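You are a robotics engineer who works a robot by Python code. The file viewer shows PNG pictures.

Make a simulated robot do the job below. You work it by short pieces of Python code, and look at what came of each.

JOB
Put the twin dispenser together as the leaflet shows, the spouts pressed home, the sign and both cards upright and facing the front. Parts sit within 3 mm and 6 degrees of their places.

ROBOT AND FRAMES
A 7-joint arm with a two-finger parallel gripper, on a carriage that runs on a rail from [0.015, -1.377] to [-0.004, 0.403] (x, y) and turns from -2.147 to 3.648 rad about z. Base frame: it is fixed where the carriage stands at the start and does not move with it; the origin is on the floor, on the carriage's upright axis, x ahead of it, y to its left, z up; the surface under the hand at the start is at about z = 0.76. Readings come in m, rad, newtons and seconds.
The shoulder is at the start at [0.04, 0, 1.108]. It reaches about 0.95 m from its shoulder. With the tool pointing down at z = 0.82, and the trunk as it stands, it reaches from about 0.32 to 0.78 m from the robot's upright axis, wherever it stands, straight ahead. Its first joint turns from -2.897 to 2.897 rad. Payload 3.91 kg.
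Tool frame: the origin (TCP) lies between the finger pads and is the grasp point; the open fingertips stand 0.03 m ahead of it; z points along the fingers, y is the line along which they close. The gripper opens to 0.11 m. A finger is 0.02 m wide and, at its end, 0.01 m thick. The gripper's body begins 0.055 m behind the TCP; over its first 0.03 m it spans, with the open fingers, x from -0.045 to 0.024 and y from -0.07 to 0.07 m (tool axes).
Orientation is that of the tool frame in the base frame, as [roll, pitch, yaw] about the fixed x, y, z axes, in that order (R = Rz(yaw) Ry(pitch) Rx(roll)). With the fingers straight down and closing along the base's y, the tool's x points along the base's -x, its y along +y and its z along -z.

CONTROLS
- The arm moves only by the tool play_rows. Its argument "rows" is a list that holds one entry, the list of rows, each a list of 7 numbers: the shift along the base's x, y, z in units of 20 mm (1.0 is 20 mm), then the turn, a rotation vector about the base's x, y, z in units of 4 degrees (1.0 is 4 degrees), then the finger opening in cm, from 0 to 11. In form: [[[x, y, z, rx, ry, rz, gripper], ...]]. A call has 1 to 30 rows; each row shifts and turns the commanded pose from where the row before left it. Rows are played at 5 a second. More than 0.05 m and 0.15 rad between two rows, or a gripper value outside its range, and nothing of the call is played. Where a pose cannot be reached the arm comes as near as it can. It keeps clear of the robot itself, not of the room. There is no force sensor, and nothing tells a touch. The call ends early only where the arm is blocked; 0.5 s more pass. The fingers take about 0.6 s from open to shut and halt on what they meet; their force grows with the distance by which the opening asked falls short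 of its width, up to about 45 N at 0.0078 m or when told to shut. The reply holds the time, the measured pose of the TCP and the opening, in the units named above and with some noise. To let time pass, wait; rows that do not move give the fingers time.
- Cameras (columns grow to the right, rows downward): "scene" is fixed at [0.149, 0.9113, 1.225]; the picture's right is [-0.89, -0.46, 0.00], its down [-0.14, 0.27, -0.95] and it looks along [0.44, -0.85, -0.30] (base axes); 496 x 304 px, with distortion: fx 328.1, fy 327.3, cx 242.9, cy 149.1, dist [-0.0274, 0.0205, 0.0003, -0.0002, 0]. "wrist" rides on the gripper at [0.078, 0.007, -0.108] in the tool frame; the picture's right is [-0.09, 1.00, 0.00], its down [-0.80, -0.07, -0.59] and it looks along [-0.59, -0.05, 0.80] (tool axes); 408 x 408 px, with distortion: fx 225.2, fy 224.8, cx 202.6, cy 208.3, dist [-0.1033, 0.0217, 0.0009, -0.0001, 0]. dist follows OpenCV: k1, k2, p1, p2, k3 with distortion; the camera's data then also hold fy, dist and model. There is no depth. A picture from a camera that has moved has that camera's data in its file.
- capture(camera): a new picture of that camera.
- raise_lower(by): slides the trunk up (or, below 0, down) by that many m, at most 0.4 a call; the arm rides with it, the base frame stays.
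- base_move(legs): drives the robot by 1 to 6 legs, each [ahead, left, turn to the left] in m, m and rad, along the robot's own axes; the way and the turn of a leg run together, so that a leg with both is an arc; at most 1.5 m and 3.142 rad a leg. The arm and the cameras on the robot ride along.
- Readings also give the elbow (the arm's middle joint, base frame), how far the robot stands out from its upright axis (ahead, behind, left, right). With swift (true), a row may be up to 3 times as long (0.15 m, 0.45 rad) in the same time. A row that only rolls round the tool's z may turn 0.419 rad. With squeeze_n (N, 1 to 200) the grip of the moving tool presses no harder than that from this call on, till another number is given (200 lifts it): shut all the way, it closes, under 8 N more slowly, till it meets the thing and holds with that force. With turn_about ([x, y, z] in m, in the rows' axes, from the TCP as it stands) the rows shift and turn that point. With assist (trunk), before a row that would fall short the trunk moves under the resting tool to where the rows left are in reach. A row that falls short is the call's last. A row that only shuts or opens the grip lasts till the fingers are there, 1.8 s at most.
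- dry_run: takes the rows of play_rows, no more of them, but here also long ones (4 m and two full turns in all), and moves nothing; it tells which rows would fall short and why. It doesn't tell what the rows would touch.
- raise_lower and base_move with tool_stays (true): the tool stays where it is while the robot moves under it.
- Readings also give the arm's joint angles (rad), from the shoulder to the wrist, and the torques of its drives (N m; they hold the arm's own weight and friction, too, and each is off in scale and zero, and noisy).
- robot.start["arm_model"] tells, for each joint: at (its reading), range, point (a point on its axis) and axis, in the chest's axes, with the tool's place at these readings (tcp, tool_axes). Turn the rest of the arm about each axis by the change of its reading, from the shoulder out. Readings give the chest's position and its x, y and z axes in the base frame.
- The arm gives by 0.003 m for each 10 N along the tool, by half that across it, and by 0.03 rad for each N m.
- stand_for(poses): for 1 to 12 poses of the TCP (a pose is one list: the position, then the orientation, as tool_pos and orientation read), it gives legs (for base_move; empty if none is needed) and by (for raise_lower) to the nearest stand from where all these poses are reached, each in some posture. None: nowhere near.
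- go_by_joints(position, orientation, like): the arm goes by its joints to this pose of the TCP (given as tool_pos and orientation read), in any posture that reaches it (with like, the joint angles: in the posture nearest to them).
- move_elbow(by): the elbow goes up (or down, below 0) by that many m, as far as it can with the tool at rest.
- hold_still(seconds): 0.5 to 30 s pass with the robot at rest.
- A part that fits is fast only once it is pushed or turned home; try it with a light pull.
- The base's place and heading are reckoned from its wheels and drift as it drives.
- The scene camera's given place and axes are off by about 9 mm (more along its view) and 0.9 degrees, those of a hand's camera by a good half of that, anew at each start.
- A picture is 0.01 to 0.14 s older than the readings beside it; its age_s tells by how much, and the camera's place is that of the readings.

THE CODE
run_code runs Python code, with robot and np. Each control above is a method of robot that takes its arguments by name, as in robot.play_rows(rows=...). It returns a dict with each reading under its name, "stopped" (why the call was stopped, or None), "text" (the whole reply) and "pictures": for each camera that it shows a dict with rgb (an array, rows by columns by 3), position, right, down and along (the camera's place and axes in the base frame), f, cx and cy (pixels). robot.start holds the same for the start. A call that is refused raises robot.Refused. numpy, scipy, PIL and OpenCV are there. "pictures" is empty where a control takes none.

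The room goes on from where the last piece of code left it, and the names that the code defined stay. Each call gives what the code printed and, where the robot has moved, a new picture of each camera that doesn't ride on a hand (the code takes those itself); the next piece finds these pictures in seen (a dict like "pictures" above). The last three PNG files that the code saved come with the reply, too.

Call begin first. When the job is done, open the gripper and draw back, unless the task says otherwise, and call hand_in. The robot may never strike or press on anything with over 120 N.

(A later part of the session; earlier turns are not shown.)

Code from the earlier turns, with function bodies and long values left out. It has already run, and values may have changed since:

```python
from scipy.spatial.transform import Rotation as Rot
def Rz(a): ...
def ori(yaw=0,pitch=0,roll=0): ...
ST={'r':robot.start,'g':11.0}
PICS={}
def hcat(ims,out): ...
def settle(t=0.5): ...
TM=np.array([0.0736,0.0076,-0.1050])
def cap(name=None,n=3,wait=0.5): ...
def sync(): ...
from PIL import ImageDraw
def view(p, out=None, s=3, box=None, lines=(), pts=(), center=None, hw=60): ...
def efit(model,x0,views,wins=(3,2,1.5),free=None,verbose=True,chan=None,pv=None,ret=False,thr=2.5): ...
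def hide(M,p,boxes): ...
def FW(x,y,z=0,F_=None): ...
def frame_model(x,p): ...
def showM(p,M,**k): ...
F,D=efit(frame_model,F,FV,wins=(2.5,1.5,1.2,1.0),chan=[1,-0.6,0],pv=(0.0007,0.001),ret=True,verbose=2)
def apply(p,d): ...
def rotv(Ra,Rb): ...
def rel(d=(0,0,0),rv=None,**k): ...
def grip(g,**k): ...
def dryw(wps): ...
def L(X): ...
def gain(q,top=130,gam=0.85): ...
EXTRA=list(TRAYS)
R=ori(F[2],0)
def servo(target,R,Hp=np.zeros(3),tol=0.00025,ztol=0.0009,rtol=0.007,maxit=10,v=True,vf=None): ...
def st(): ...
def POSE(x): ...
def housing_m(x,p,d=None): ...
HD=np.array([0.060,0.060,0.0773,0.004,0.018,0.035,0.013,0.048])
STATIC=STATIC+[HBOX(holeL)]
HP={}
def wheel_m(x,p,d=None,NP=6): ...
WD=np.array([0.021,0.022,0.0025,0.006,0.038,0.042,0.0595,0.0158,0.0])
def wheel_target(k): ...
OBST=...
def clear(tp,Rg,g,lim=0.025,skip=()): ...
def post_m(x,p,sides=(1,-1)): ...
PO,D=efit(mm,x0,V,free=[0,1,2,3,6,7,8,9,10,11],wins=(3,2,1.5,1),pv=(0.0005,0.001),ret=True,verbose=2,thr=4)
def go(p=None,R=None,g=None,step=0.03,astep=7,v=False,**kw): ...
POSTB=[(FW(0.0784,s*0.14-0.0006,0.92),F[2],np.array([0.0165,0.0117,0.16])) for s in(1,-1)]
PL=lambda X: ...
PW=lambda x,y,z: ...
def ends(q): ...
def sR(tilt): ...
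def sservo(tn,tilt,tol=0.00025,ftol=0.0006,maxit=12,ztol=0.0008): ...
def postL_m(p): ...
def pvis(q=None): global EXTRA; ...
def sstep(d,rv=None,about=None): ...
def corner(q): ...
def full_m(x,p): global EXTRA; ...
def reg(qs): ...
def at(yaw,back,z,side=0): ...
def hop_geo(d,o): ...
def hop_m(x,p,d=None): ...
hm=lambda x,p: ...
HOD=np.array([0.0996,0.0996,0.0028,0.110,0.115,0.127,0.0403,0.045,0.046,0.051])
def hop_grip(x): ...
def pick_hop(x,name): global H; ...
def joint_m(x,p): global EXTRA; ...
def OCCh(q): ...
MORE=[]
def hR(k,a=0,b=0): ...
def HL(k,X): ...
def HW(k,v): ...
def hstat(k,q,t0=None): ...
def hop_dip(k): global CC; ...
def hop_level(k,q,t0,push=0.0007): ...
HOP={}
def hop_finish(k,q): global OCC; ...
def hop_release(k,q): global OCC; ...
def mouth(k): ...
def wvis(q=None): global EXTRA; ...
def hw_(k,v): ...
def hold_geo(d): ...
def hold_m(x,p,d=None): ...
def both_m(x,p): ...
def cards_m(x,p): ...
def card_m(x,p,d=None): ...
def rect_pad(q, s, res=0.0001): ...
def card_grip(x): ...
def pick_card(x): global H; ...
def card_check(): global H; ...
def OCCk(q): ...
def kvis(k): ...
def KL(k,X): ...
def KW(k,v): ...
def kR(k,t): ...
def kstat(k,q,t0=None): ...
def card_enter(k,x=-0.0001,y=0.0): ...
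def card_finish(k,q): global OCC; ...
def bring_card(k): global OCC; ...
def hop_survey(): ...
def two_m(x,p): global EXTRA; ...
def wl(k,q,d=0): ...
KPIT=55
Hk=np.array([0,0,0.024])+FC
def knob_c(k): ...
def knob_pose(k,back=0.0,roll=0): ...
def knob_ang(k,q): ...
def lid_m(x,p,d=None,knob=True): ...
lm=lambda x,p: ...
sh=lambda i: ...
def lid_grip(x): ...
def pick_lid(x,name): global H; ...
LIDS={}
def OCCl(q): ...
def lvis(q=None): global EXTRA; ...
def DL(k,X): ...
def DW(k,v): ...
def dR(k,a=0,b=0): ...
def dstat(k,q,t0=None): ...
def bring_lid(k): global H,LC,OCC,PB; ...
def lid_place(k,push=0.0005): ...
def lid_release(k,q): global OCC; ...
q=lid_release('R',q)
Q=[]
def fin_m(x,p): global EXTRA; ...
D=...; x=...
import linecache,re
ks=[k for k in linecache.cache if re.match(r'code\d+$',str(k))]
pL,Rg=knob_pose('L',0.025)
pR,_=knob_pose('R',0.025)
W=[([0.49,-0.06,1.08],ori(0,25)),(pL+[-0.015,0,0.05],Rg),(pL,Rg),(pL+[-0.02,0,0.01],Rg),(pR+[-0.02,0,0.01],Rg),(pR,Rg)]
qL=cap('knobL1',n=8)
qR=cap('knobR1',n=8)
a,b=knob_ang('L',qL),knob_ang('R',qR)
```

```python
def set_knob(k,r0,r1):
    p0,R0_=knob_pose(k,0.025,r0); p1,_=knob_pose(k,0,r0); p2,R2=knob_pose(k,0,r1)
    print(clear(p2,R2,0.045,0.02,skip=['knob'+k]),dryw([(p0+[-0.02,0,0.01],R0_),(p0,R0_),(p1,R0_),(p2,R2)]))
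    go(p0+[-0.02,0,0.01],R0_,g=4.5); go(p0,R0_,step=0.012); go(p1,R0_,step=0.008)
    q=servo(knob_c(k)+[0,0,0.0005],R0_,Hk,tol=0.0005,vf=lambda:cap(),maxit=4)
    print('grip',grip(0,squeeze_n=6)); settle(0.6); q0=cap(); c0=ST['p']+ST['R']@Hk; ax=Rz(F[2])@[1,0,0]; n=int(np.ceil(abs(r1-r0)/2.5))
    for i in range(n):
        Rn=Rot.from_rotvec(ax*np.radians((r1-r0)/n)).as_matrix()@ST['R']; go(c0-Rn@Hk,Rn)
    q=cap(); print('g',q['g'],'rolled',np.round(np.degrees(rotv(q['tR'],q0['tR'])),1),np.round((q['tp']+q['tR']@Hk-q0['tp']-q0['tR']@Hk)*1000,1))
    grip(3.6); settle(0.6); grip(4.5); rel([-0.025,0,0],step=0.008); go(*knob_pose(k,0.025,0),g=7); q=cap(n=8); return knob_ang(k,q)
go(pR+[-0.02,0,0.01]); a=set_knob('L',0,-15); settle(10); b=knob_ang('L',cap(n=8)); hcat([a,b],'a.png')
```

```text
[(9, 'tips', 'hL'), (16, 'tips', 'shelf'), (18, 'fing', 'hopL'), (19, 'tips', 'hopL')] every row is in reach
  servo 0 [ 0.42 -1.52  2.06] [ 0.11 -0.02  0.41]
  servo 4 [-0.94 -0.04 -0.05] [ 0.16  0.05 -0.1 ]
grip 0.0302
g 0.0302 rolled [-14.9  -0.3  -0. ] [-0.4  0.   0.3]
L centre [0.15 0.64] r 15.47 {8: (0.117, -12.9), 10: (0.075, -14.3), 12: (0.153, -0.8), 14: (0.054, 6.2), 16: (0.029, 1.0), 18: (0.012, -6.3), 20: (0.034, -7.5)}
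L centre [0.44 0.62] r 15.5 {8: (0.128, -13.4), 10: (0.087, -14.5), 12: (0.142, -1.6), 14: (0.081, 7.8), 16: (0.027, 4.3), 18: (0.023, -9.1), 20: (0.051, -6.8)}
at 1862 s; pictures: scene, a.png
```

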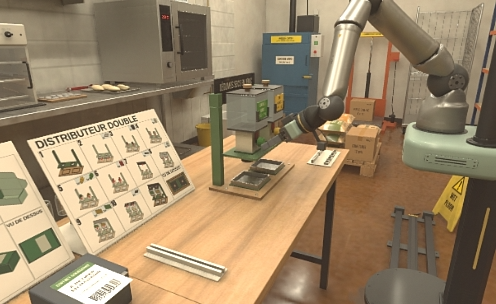

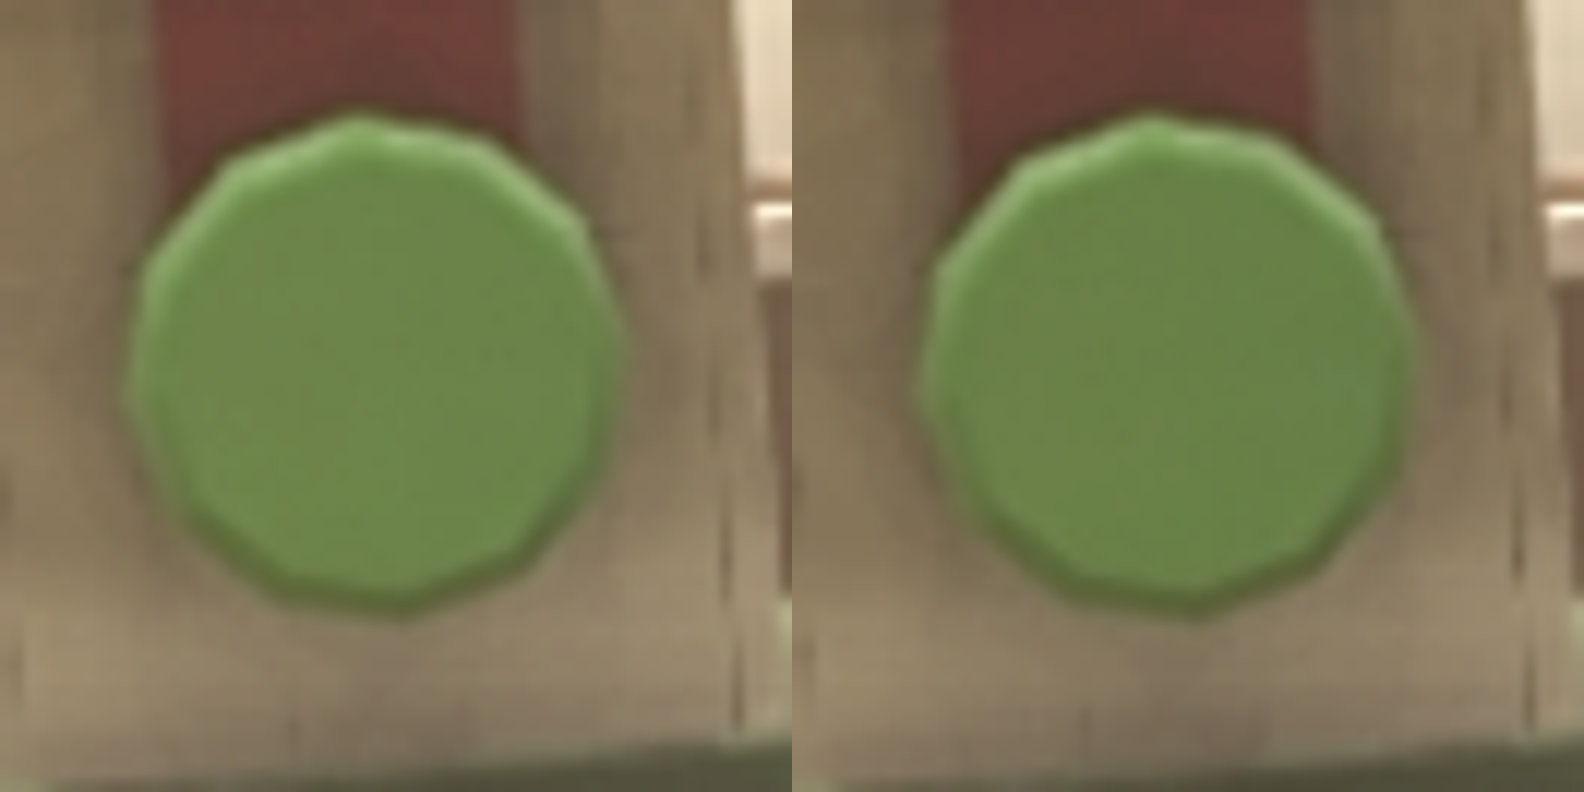

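```python
go(pL+[-0.025,0,0.04],Rg,g=11)
VV=[(FW(-0.125,0.075,0.985),ori(F[2],25)),(FW(-0.125,0.02,0.96),ori(F[2]+45,25)),(FW(-0.125,-0.075,0.985),ori(F[2],25)),(FW(-0.125,-0.13,0.96),ori(F[2]+45,25))]
for p_,R_ in VV: print(clear(p_,R_,0.11,0.025))
print(dryw(VV)); Q=[]
for p_,R_ in VV:
    assert not clear(p_,R_,0.11,0.015); go(p_,R_); Q.append(cap(n=6))
print(ST['r']['joint angles'])
def kn_m(x,p):
    global EXTRA
    EXTRA=STATIC+POSTB+[OBST['sign']]+MORE; M=frame_model(F,p)
    for i,k in enumerate('LR'):
        other=[b for b in EXTRA if not(len(b[2])==3 and b[2][0]==0.031 and np.linalg.norm(np.array(b[0])[:2]-HP[k][:2])<0.01)]
        M+=hide(housing_m([x[6*i],x[6*i+1],HP[k][2],x[6*i+2],0,0],p),p,other+[(HP[k][:3]-[0,0,0.03],F[2],np.array([0.029,0.029,0.04]))])
        hb=[(HP[k][:3]-[0,0,0.039],F[2],np.array([0.033,0.031,0.04]))]+MORE
        M+=hide(wheel_m([*x[6*i+3:6*i+6],F[2],0,0],p,None,6),p,hb)
    return M
x0=[v for k in'LR' for v in(HP[k][0],HP[k][1],HP[k][3],*(wheel_target(k)+[0.001,0,0.0005]))]
x,D=efit(kn_m,x0,Q,wins=(2.5,1.5,1),pv=(0.0006,0.001),ret=True,verbose=2,thr=3)
for i,k in enumerate('LR'):
    y=0.075 if k=='L' else -0.075; print(k,'housing',np.round((L([x[6*i],x[6*i+1],0])-[0,y,0])*1000,2)[:2],round(x[6*i+2]-F[2],2),'wheel',np.round((L(x[6*i+3:6*i+6])-[0,y,0.9206])*1000,2))
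hcat([showM(gain(apply(Q[i],D[i]),200),kn_m(x,Q[i]),s=6,center=knob_c(k),hw=(68,55)) for i,k in((1,'L'),(3,'R'))],'a.png')
```

```text
[]
[(16, 'fing', 'hopR'), (21, 'tips', 'hopR')]
[]
[]
every row is in reach
[0.703, 0.668, 1.021, 2.246, -1.136, 0.311, 0.368]
fit [ 0.6117 -0.0159  0.7743  0.6128 -0.0158  0.9208  0.6139 -0.1657  0.337   0.6152 -0.1658  0.9207] n 480 med px 0.18 sd*1e3 [  0.25   0.19 281.42   0.29   0.2    0.21   0.26   0.16 264.77   0.24   0.13   0.17]
L housing [0.95 0.07] -0.01 wheel [2.04 0.21 0.23]
R housing [1.05 0.24] -0.45 wheel [2.42 0.17 0.1 ]
at 1871 s; pictures: scene, a.png
```

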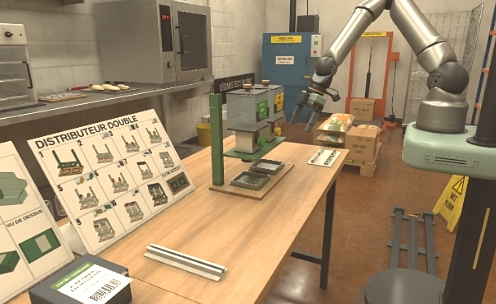

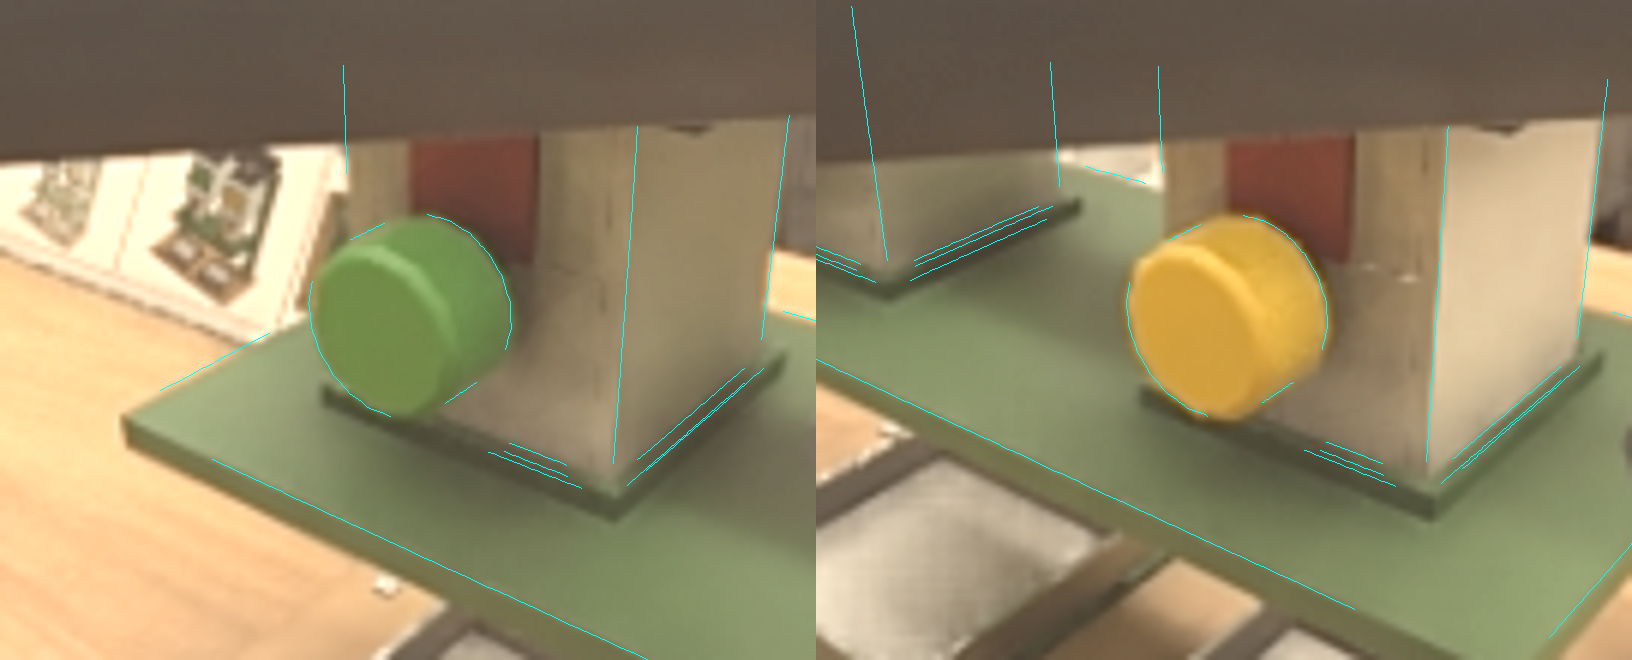

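```python
import inspect
print(F)
r=robot.capture(camera='wrist')
from PIL import Image
Image.fromarray(r['pictures']['wrist']['rgb']).resize((816,816),Image.LANCZOS).save('w_now.png')
r2=robot.capture(camera='scene')
Image.fromarray(r2['pictures']['scene']['rgb']).resize((992,608),Image.LANCZOS).save('s_now.png')
print(r['text'][:1200])
```

```text
[ 0.6118 -0.091   0.7864  0.7724 -0.01    0.075   0.1008  0.0043  0.0028  0.8849 -0.0629  0.0617  0.14    0.0222  0.062   0.0618  0.0031  0.0054]
taken
at 1871 s; pictures: w_now.png, s_now.png
```

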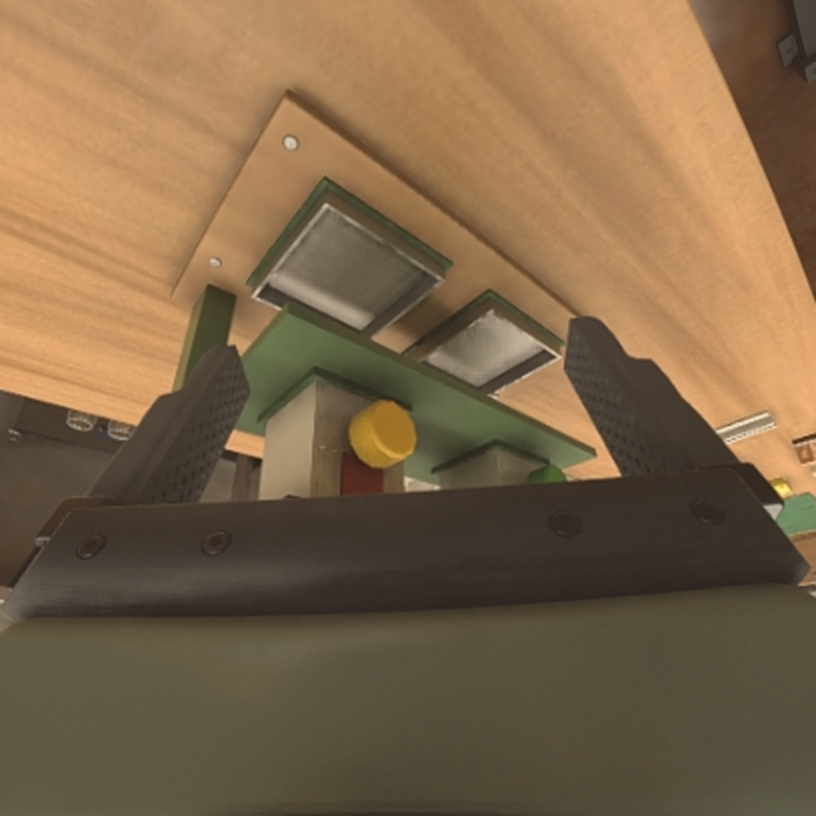

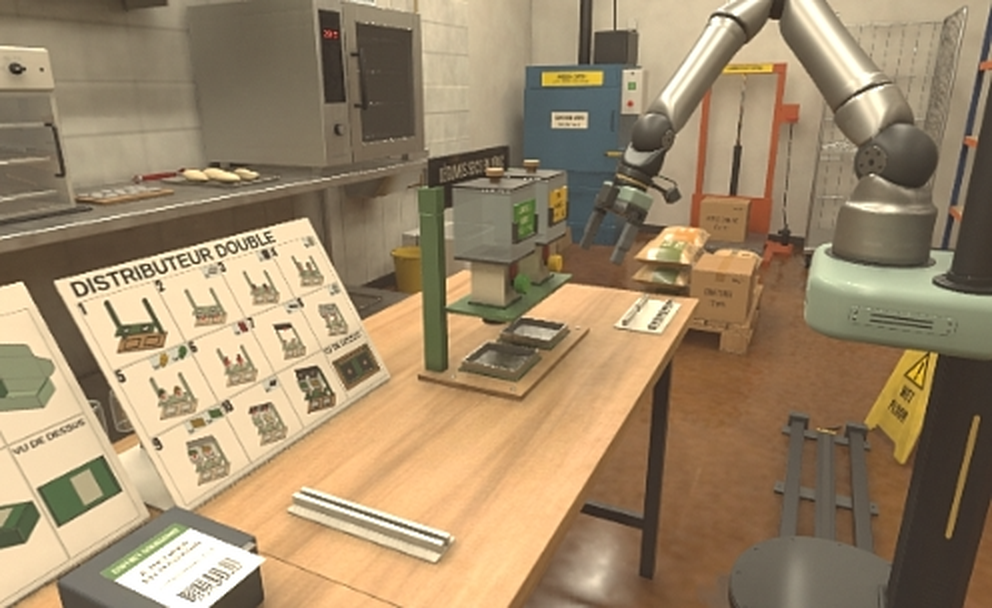

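```python
print(list(OBST.keys()))
p0,R0_=knob_pose('R',0.045,0)
print(p0, ST['p'])
for t in np.linspace(0,1,6):
    Rt=Rot.from_rotvec(rotv(R0_,ST['R'])*t).as_matrix()@ST['R']
    print(round(t,1),clear(ST['p']*(1-t)+p0*t,Rt,0.07,0.03))
print(dryw([(p0,R0_)]))
```

```text
['shelf', 'base', 'table', 'postR', 'postL', 'hL', 'hR', 'knobL', 'leaflet', 'knobR', 'rack', 'sign', 'hopL', 'hopR', 'lidL', 'lidR']
[ 0.4964 -0.1691  0.9342] [ 0.4886 -0.2227  0.96  ]
0.0 []
0.2 []
0.4 []
0.6 []
0.8 []
1.0 [(29, 'tips', 'knobR')]
every row is in reach
at 1871 s; pictures: scene
```

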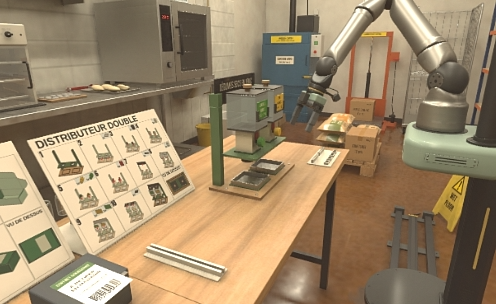

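```python
go(p0,R0_,g=7)
go(*knob_pose('R',0.025,0),step=0.01)
q=cap('kR_before',n=8)
im=knob_ang('R',q); im.save('k.png')
view(q,out='w.png',s=3)
print(KPIT,Hk)
```

```text
R centre [1.22 1.81] r 14.96 {8: (0.067, -11.8), 10: (0.05, 12.6), 12: (0.178, 4.7), 14: (0.038, -3.1), 16: (0.044, -0.1), 18: (0.028, 6.2), 20: (0.033, -8.0)}
55 [0.     0.0008 0.024 ]
at 1875 s; pictures: scene, k.png, w.png
```

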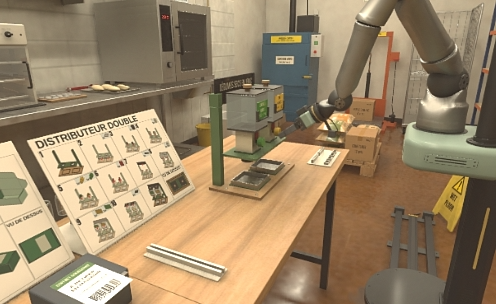

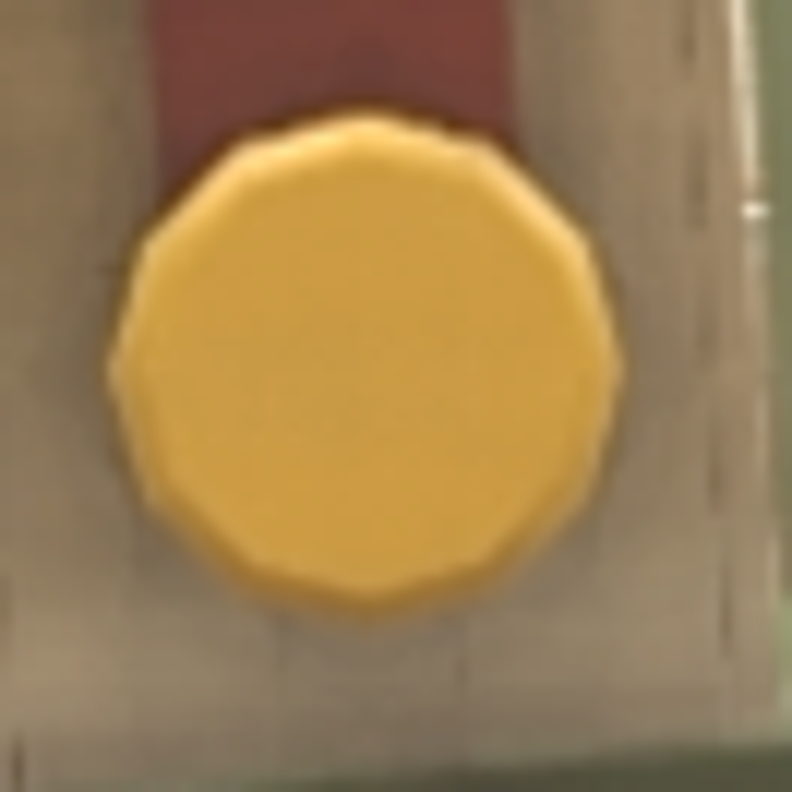

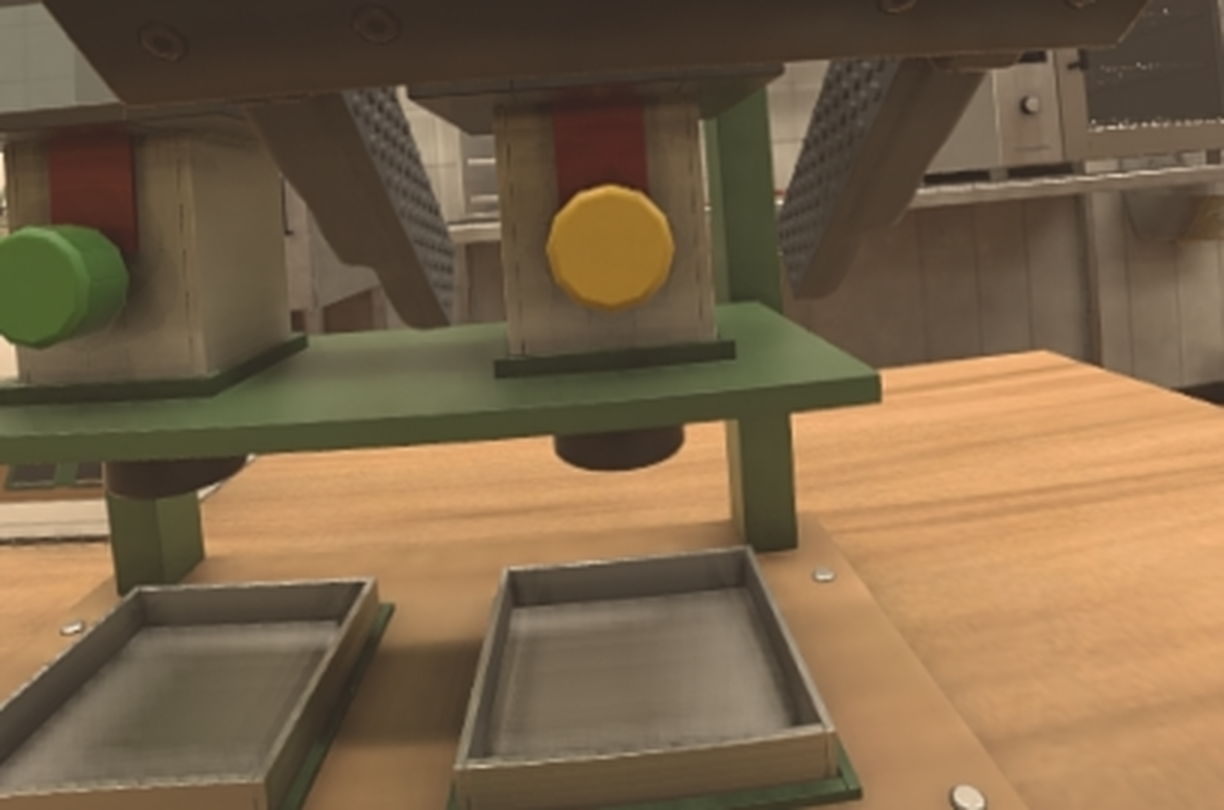

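```python
def set_knob2(k,r0,r1,pull=0.0012,off=(0,0.0006,0.001)):
    p0,R0_=knob_pose(k,0.025,r0); p1,_=knob_pose(k,0,r0); p2,R2=knob_pose(k,0,r1)
    print(clear(p2,R2,0.045,0.02,skip=['knob'+k]),dryw([(p0,R0_),(p1,R0_),(p2,R2)]))
    go(p0,R0_,g=4.5,step=0.012); go(p1,R0_,step=0.008)
    q=servo(knob_c(k)+np.array(off),R0_,Hk,tol=0.0005,vf=lambda:cap(),maxit=4)
    print('grip',grip(0,squeeze_n=6)); settle(0.6); q0=cap('kg0'+k,n=5); c0=ST['p']+ST['R']@Hk; ax=Rz(F[2])@[1,0,0]; n=max(3,int(np.ceil(abs(r1-r0)/2.5)))
    for i in range(n):
        Rn=Rot.from_rotvec(ax*np.radians((r1-r0)/n)).as_matrix()@ST['R']; go(c0-ax*pull*(i+1)/n-Rn@Hk,Rn)
    q=cap('kg1'+k,n=5); print('g',q['g'],'rolled',np.round(np.degrees(rotv(q['tR'],q0['tR'])),1),np.round((q['tp']+q['tR']@Hk-q0['tp']-q0['tR']@Hk)*1000,1))
    return q0,q
q0,q1=set_knob2('R',-10.5,-15)
a=view(q0,s=3,box=(100,80,320,260)); b=view(q1,s=3,box=(100,80,320,260))
im=Image.new('RGB',(a.width*2,a.height)); im.paste(a,(0,0)); im.paste(b,(a.width,0)); im.save('w.png')
print(np.round(q1['tq']-q0['tq'],2))
```

```text
[(9, 'tips', 'hR'), (16, 'tips', 'shelf'), (18, 'fing', 'hopR'), (19, 'tips', 'hopR')] every row is in reach
  servo 0 [1.01 0.12 1.7 ] [-0.03 -0.08  0.28]
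  servo 4 [-0.41 -0.55  0.05] [-0.04 -0.06  0.23]
grip 0.031
g 0.031 rolled [-4.6 -0.   0.1] [-2.  -0.7  0.2]
[-0.22 -0.51 -0.9   0.24  0.    0.06  0.02]
at 1887 s; pictures: scene, w.png
```

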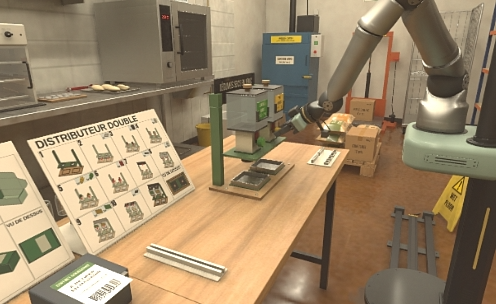

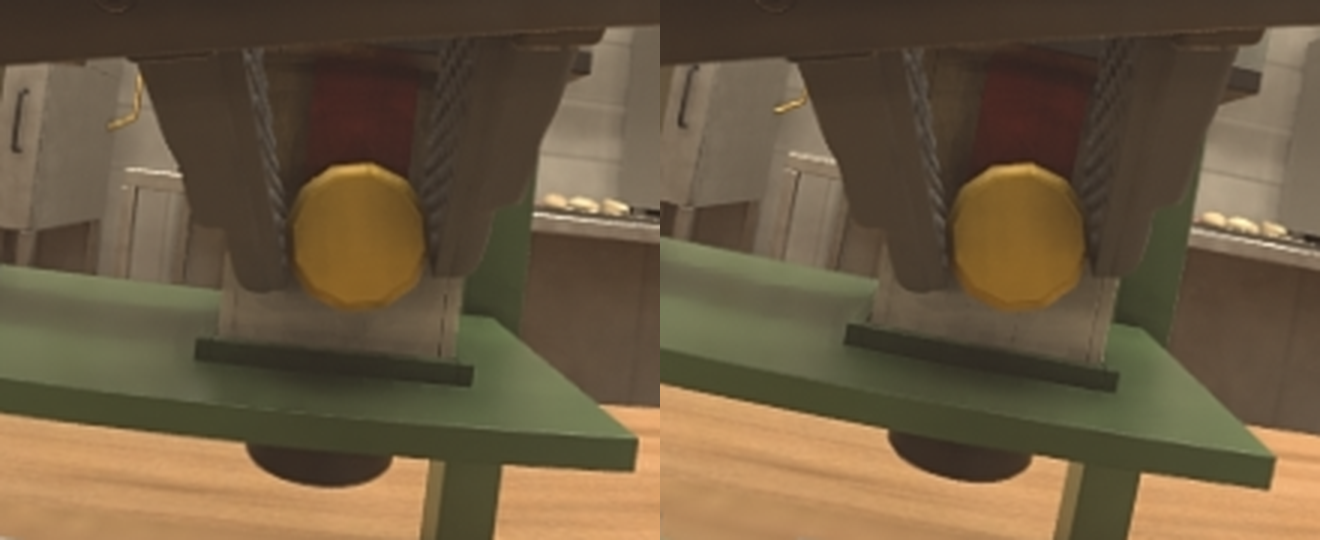

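```python
def let_knob(k):
    grip(3.6); settle(0.6); grip(4.5); rel([-0.025,0,0],step=0.008); go(*knob_pose(k,0.025,0),g=7); q=cap('k'+k+'_after',n=8); return q,knob_ang(k,q)
q,im=let_knob('R'); im.save('k.png'); view(q,out='w.png',s=3)
import re
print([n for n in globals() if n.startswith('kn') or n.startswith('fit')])
print([k for k in PICS if k.startswith('k')])
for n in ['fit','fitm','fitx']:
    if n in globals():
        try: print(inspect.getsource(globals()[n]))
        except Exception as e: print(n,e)
```

```text
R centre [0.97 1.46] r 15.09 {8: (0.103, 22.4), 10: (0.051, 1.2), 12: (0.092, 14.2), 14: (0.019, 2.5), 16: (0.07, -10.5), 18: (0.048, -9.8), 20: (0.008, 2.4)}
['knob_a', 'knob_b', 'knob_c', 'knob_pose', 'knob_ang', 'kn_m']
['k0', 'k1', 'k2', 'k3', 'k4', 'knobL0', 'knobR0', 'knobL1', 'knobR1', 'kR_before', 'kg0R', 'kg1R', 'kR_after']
at 1892 s; pictures: scene, k.png, w.png
```

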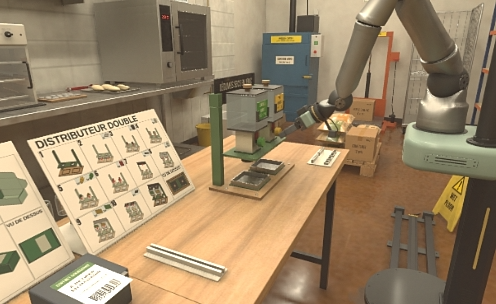

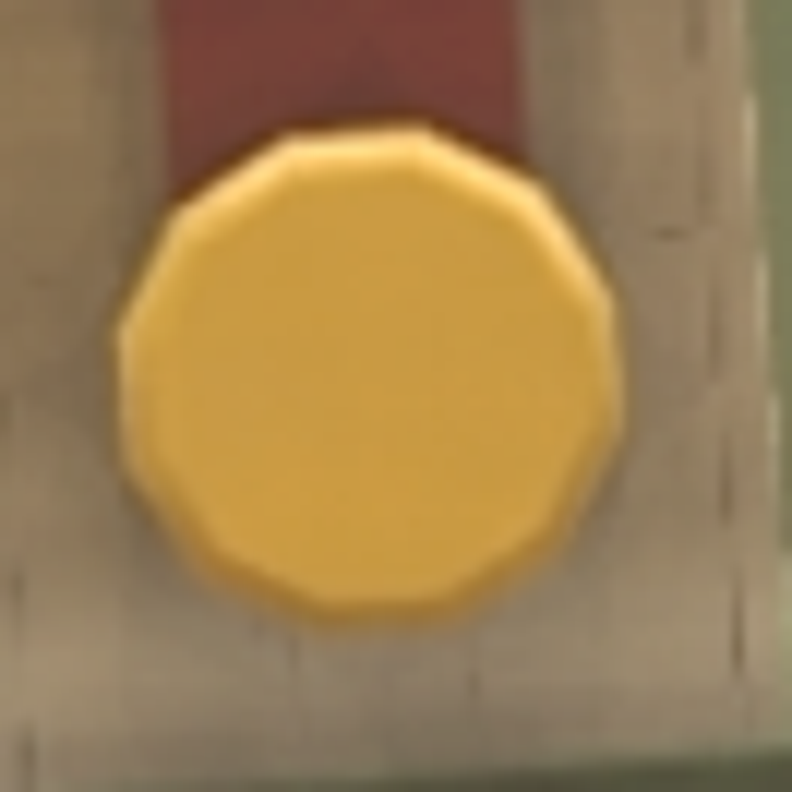

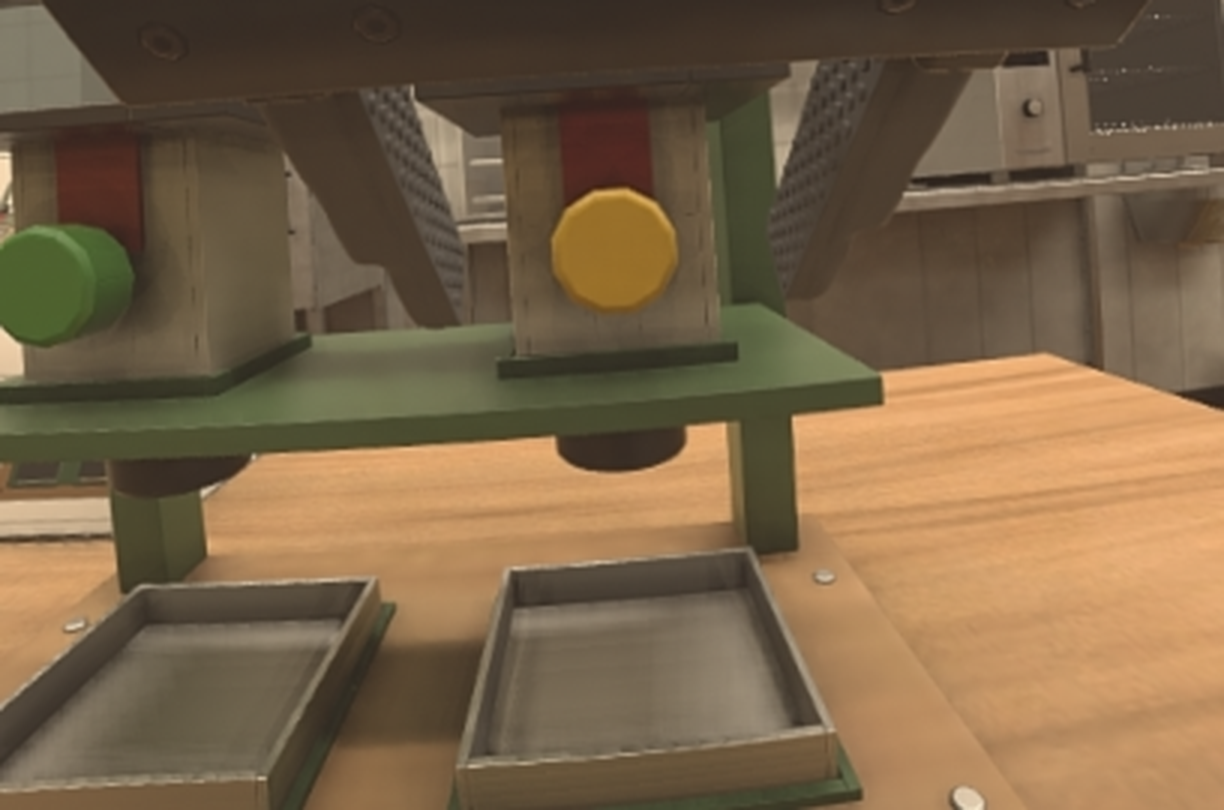

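```python
print('WD',WD); print('HD',HD)
print(list(PICS.keys()))
for i in range(3):
    settle(1.5); q=cap(n=8); im=knob_ang('R',q)
im.save('k.png')
```

```text
WD [0.021  0.022  0.0025 0.006  0.038  0.042  0.0595 0.0158 0.    ]
HD [0.06   0.06   0.0773 0.004  0.018  0.035  0.013  0.048 ]
['o1', 'o2', 'l0', 'l1', 'l2', 'l3', 'l4', 'h1', 'r1', 'r2', 'f11', 'f6', 'f2', 'f0', 's1', 's2', 's3', 's4', 's5', 's6', 't1', 't2', 't3', 't4', 'ta', 'ta2', 'ta3', 'ta4', 'tb', 'tc', 'td', 'x', 'trayref', 'te', 'p1', 'p2', 'p3', 'p4', 'sv', 'h2', 'h3', 'h4', 'h5', 'inL', 'inR', 'g1', 'g2', 'g3', 'g4', 'g5', 'g6', 'w1', 'w2', 'y1', 'y2', 'y3', 'y4', 'topR', 'topL', 'postL0', 'postL1', 'postL2', 'postL3', 'postR0', 'postR1', 'postR2', 'postR3', 'sg0', 'sg1', 'sg2', 'sg4', 'sg5', 'sg6', 'sgrip', 'slift', 'shand', 'sfront', 'ha', 'hb', 'hc', 'he', 'hf', 'hg', 'hh', 'hi', 'hopL', 'jointL', 'h2a', 'hopR', 'cRt', 'cR0', 'cR1', 'cR2', 'cR3', 'cR4', 'k0', 'k1', 'k2', 'k3', 'k4', 'knobL0', 'knobR0', 'd0', 'd1', 'd2', 'd3', 'd4', 'knobL1', 'knobR1', 'kR_before', 'kg0R', 'kg1R', 'kR_after']
R centre [1.27 1.48] r 15.1 {8: (0.098, -20.7), 10: (0.044, 2.0), 12: (0.103, 13.3), 14: (0.015, 3.1), 16: (0.07, -9.5), 18: (0.041, -9.0), 20: (0.019, 3.6)}
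R centre [1.29 1.48] r 15.11 {8: (0.089, -21.1), 10: (0.054, 1.5), 12: (0.096, 13.7), 14: (0.011, 5.3), 16: (0.071, -10.1), 18: (0.037, -9.8), 20: (0.016, 1.7)}
R centre [1.29 1.5 ] r 15.1 {8: (0.099, -21.1), 10: (0.033, 1.2), 12: (0.093, 13.6), 14: (0.03, 3.2), 16: (0.062, -10.0), 18: (0.053, -9.5), 20: (0.002, 3.3)}
at 1898 s; pictures: scene, k.png
```

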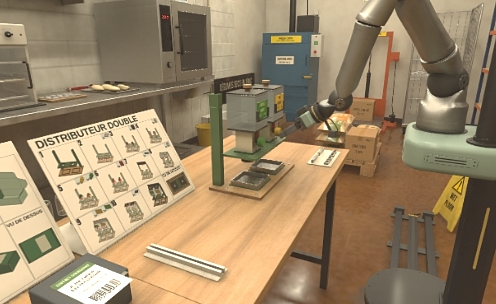

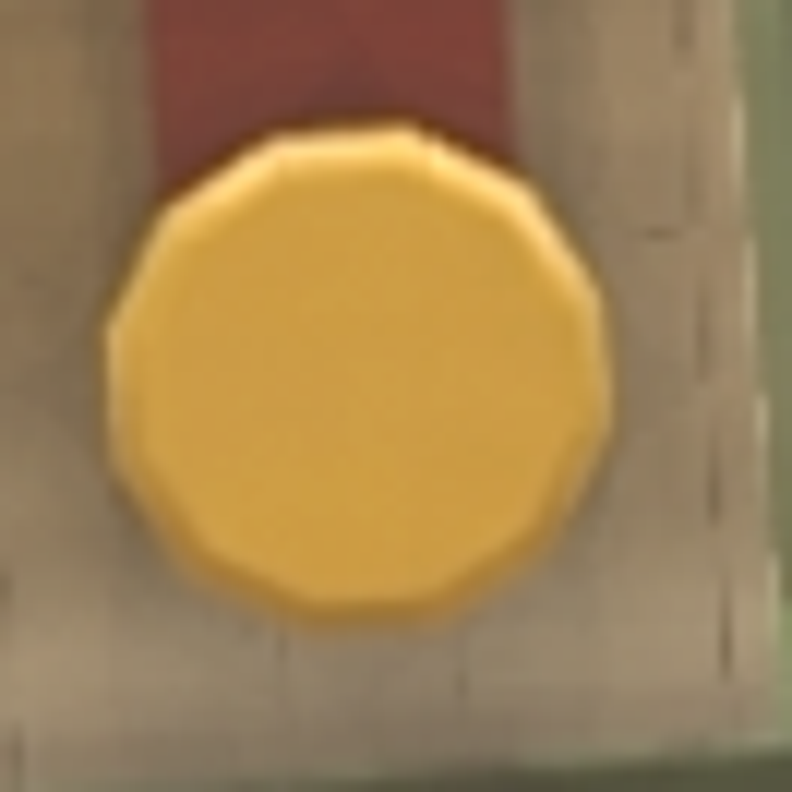

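```python
names=['hopL','hopR','d0','d1','d2','d3','d4','cR3','k0']
ims=[view(PICS[n],s=1.3,box=(0,0,408,300)) for n in names]
W,H=ims[0].size
im=Image.new('RGB',(W*3,H*3))
for i,a in enumerate(ims):
    im.paste(a,((i%3)*W,(i//3)*H)); ImageDraw.Draw(im).text(((i%3)*W+5,(i//3)*H+5),names[i],fill='cyan')
im.save('w.png')
for n in names: print(n,np.round(PICS[n]['o'],3),np.round(PICS[n]['tp'],3))
print({k:OBST[k] for k in ['hopR','hopL','lidR','sign','postR','hR','shelf']})
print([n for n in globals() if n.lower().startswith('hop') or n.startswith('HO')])
print(wheel_target('R'),wheel_target('L'),HP)
```

```text
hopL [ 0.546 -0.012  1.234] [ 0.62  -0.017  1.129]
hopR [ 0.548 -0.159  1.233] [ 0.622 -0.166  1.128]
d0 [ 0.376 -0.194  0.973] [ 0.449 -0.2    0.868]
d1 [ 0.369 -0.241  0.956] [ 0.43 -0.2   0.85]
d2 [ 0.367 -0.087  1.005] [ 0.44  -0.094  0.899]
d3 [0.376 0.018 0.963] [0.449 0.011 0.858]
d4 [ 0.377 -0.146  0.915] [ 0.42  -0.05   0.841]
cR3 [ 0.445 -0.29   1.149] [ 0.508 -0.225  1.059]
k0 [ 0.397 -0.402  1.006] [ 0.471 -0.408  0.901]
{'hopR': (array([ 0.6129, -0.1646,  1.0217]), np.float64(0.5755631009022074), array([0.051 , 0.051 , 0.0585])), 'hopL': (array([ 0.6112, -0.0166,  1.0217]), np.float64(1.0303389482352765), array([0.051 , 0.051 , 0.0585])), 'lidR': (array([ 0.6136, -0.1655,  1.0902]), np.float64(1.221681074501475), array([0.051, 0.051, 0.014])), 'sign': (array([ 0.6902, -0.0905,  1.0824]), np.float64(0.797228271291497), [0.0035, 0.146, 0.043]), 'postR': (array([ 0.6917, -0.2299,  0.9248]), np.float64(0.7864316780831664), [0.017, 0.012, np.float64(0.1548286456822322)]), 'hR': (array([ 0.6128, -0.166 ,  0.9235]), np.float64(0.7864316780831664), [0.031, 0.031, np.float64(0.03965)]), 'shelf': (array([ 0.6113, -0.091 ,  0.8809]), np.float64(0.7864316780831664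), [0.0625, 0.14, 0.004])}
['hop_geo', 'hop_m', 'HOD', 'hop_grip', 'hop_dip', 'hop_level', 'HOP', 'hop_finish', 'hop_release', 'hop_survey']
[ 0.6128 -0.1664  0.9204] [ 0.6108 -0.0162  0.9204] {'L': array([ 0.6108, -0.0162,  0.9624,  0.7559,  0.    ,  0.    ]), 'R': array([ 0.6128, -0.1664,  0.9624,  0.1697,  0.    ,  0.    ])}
at 1898 s; pictures: w.png
```

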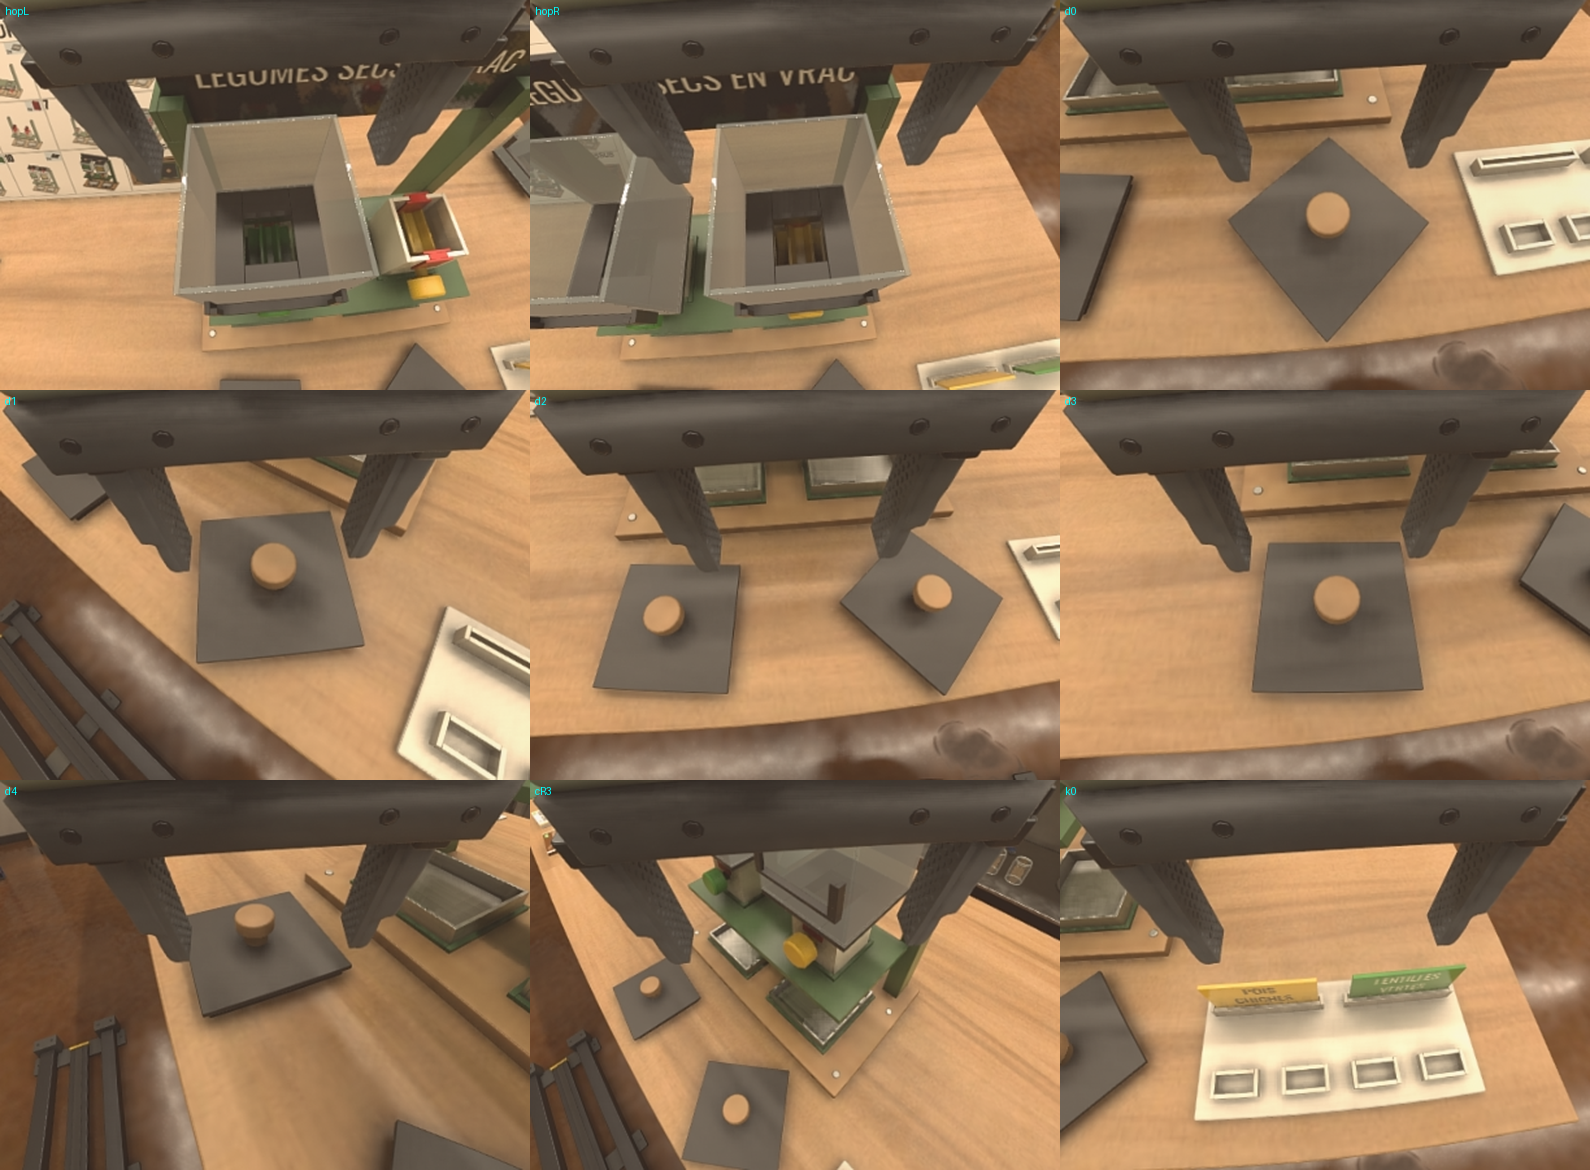

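```python
print(HOD)
def cam_pose(o,yaw,pitch):
    Rg=ori(yaw,pitch); return np.array(o)-Rg@TM,Rg
w0=wheel_target('R')
pv,Rv=cam_pose(w0+[-0.012,-0.155,0.27],F[2]+88,10)
print(pv,clear(pv,Rv,0.11,0.04))
path=[(np.array([0.46,-0.20,0.96]),ori(F[2],45)),(np.array([0.46,-0.28,1.12]),ori(F[2]+30,15)),(np.array([0.52,-0.30,1.18]),ori(F[2]+88,10)),(pv+[0,-0.02,0.05],Rv),(pv,Rv)]
pp,RR=ST['p'],ST['R']
for p_,R_ in path:
    for t in np.linspace(0.2,1,5):
        Rt=Rot.from_rotvec(rotv(R_,RR)*t).as_matrix()@RR; c=clear(pp*(1-t)+p_*t,Rt,0.11,0.03)
        if c: print(np.round(pp*(1-t)+p_*t,3),c)
    pp,RR=p_,R_
print(dryw(path))
```

```text
[0.0996 0.0996 0.0028 0.11   0.115  0.127  0.0403 0.045  0.046  0.051 ]
[ 0.6103 -0.2308  1.0998] [(-1, 'tips', 'postR'), (2, 'tips', 'hopR'), (2, 'tips', 'lidR'), (5, 'fing', 'sign'), (6, 'fing', 'lidR'), (13, 'tips', 'sign'), (18, 'fing', 'postR'), (22, 'fing', 'hopR'), (35, 'body', 'sign')]
[ 0.61  -0.251  1.15 ] [(13, 'tips', 'sign'), (25, 'tips', 'lidR'), (27, 'fing', 'sign')]
[ 0.61  -0.247  1.14 ] [(13, 'tips', 'sign'), (17, 'fing', 'sign'), (17, 'tips', 'lidR'), (29, 'tips', 'postR')]
[ 0.61  -0.243  1.13 ] [(8, 'fing', 'sign'), (12, 'tips', 'lidR'), (13, 'tips', 'sign'), (19, 'tips', 'postR'), (24, 'tips', 'hopR')]
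[ 0.61  -0.239  1.12 ] [(5, 'fing', 'sign'), (8, 'tips', 'postR'), (9, 'tips', 'lidR'), (13, 'tips', 'sign'), (14, 'tips', 'hopR'), (22, 'fing', 'lidR')]
[ 0.61  -0.235  1.11 ] [(-1, 'tips', 'postR'), (5, 'fing', 'sign'), (5, 'tips', 'lidR'), (6, 'tips', 'hopR'), (12, 'fing', 'lidR'), (13, 'tips', 'sign'), (29, 'fing', 'postR')]
[ 0.61  -0.231  1.1  ] [(-1, 'tips', 'postR'), (2, 'tips', 'hopR'), (2, 'tips', 'lidR'), (5, 'fing', 'sign'), (6, 'fing', 'lidR'), (13, 'tips', 'sign'), (18, 'fing', 'postR'), (22, 'fing', 'hopR')]
every row is in reach
at 1898 s; pictures: scene
```

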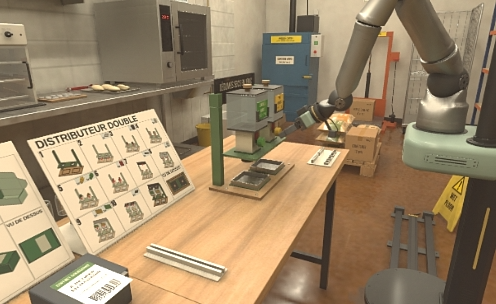

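```python
pv,Rv=cam_pose(w0+[-0.025,-0.172,0.288],F[2]+82,0)
print(pv,clear(pv,Rv,0.06,0.05))
path=[(np.array([0.46,-0.20,0.96]),ori(F[2],45)),(np.array([0.46,-0.28,1.12]),ori(F[2]+30,15)),(np.array([0.52,-0.31,1.18]),Rv),(pv+[0,-0.03,0.05],Rv),(pv,Rv)]
def path_clear(path,g,lim=0.03):
    pp,RR=ST['p'],ST['R']; worst=999
    for p_,R_ in path:
        for t in np.linspace(0.125,1,8):
            Rt=Rot.from_rotvec(rotv(R_,RR)*t).as_matrix()@RR; c=clear(pp*(1-t)+p_*t,Rt,g,lim)
            if c: worst=min(worst,c[0][0]); 
        pp,RR=p_,R_
    return worst
wst=path_clear(path,0.06); d=dryw(path); print(wst,d)
if wst>=15 and d.startswith('every row'):
    for p_,R_ in path: go(p_,R_,g=6)
    q=cap('peekR',n=12)
    view(q,out='w.png',s=3)
    view(gain(q,200),out='k.png',s=10,center=w0+[0,0,0.03],hw=(45,45))
```

```text
[ 0.6046 -0.2663  1.1034] [(33, 'fing', 'lidR'), (34, 'tips', 'lidR'), (35, 'tips', 'hopR'), (35, 'tips', 'postR'), (38, 'fing', 'postR'), (41, 'fing', 'hopR'), (42, 'body', 'sign'), (43, 'fing', 'sign'), (50, 'tips', 'sign')]
14 every row is in reach
at 1898 s; pictures: scene
```

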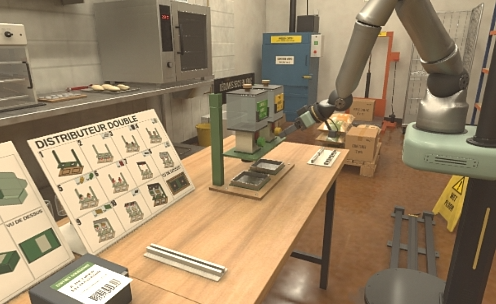

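```python
rel([-0.04,0,0.005],step=0.015)
wst=path_clear(path,0.06); d=dryw(path); print(wst,d)
if wst>=20 and d.startswith('every row'):
    for p_,R_ in path: go(p_,R_,g=6)
    q=cap('peekR',n=12)
    view(q,out='w.png',s=3)
    view(gain(q,200),out='k.png',s=10,center=w0+[0,0,0.03],hw=(45,45))
```

```text
999 every row is in reach
at 1906 s; pictures: scene, w.png, k.png
```

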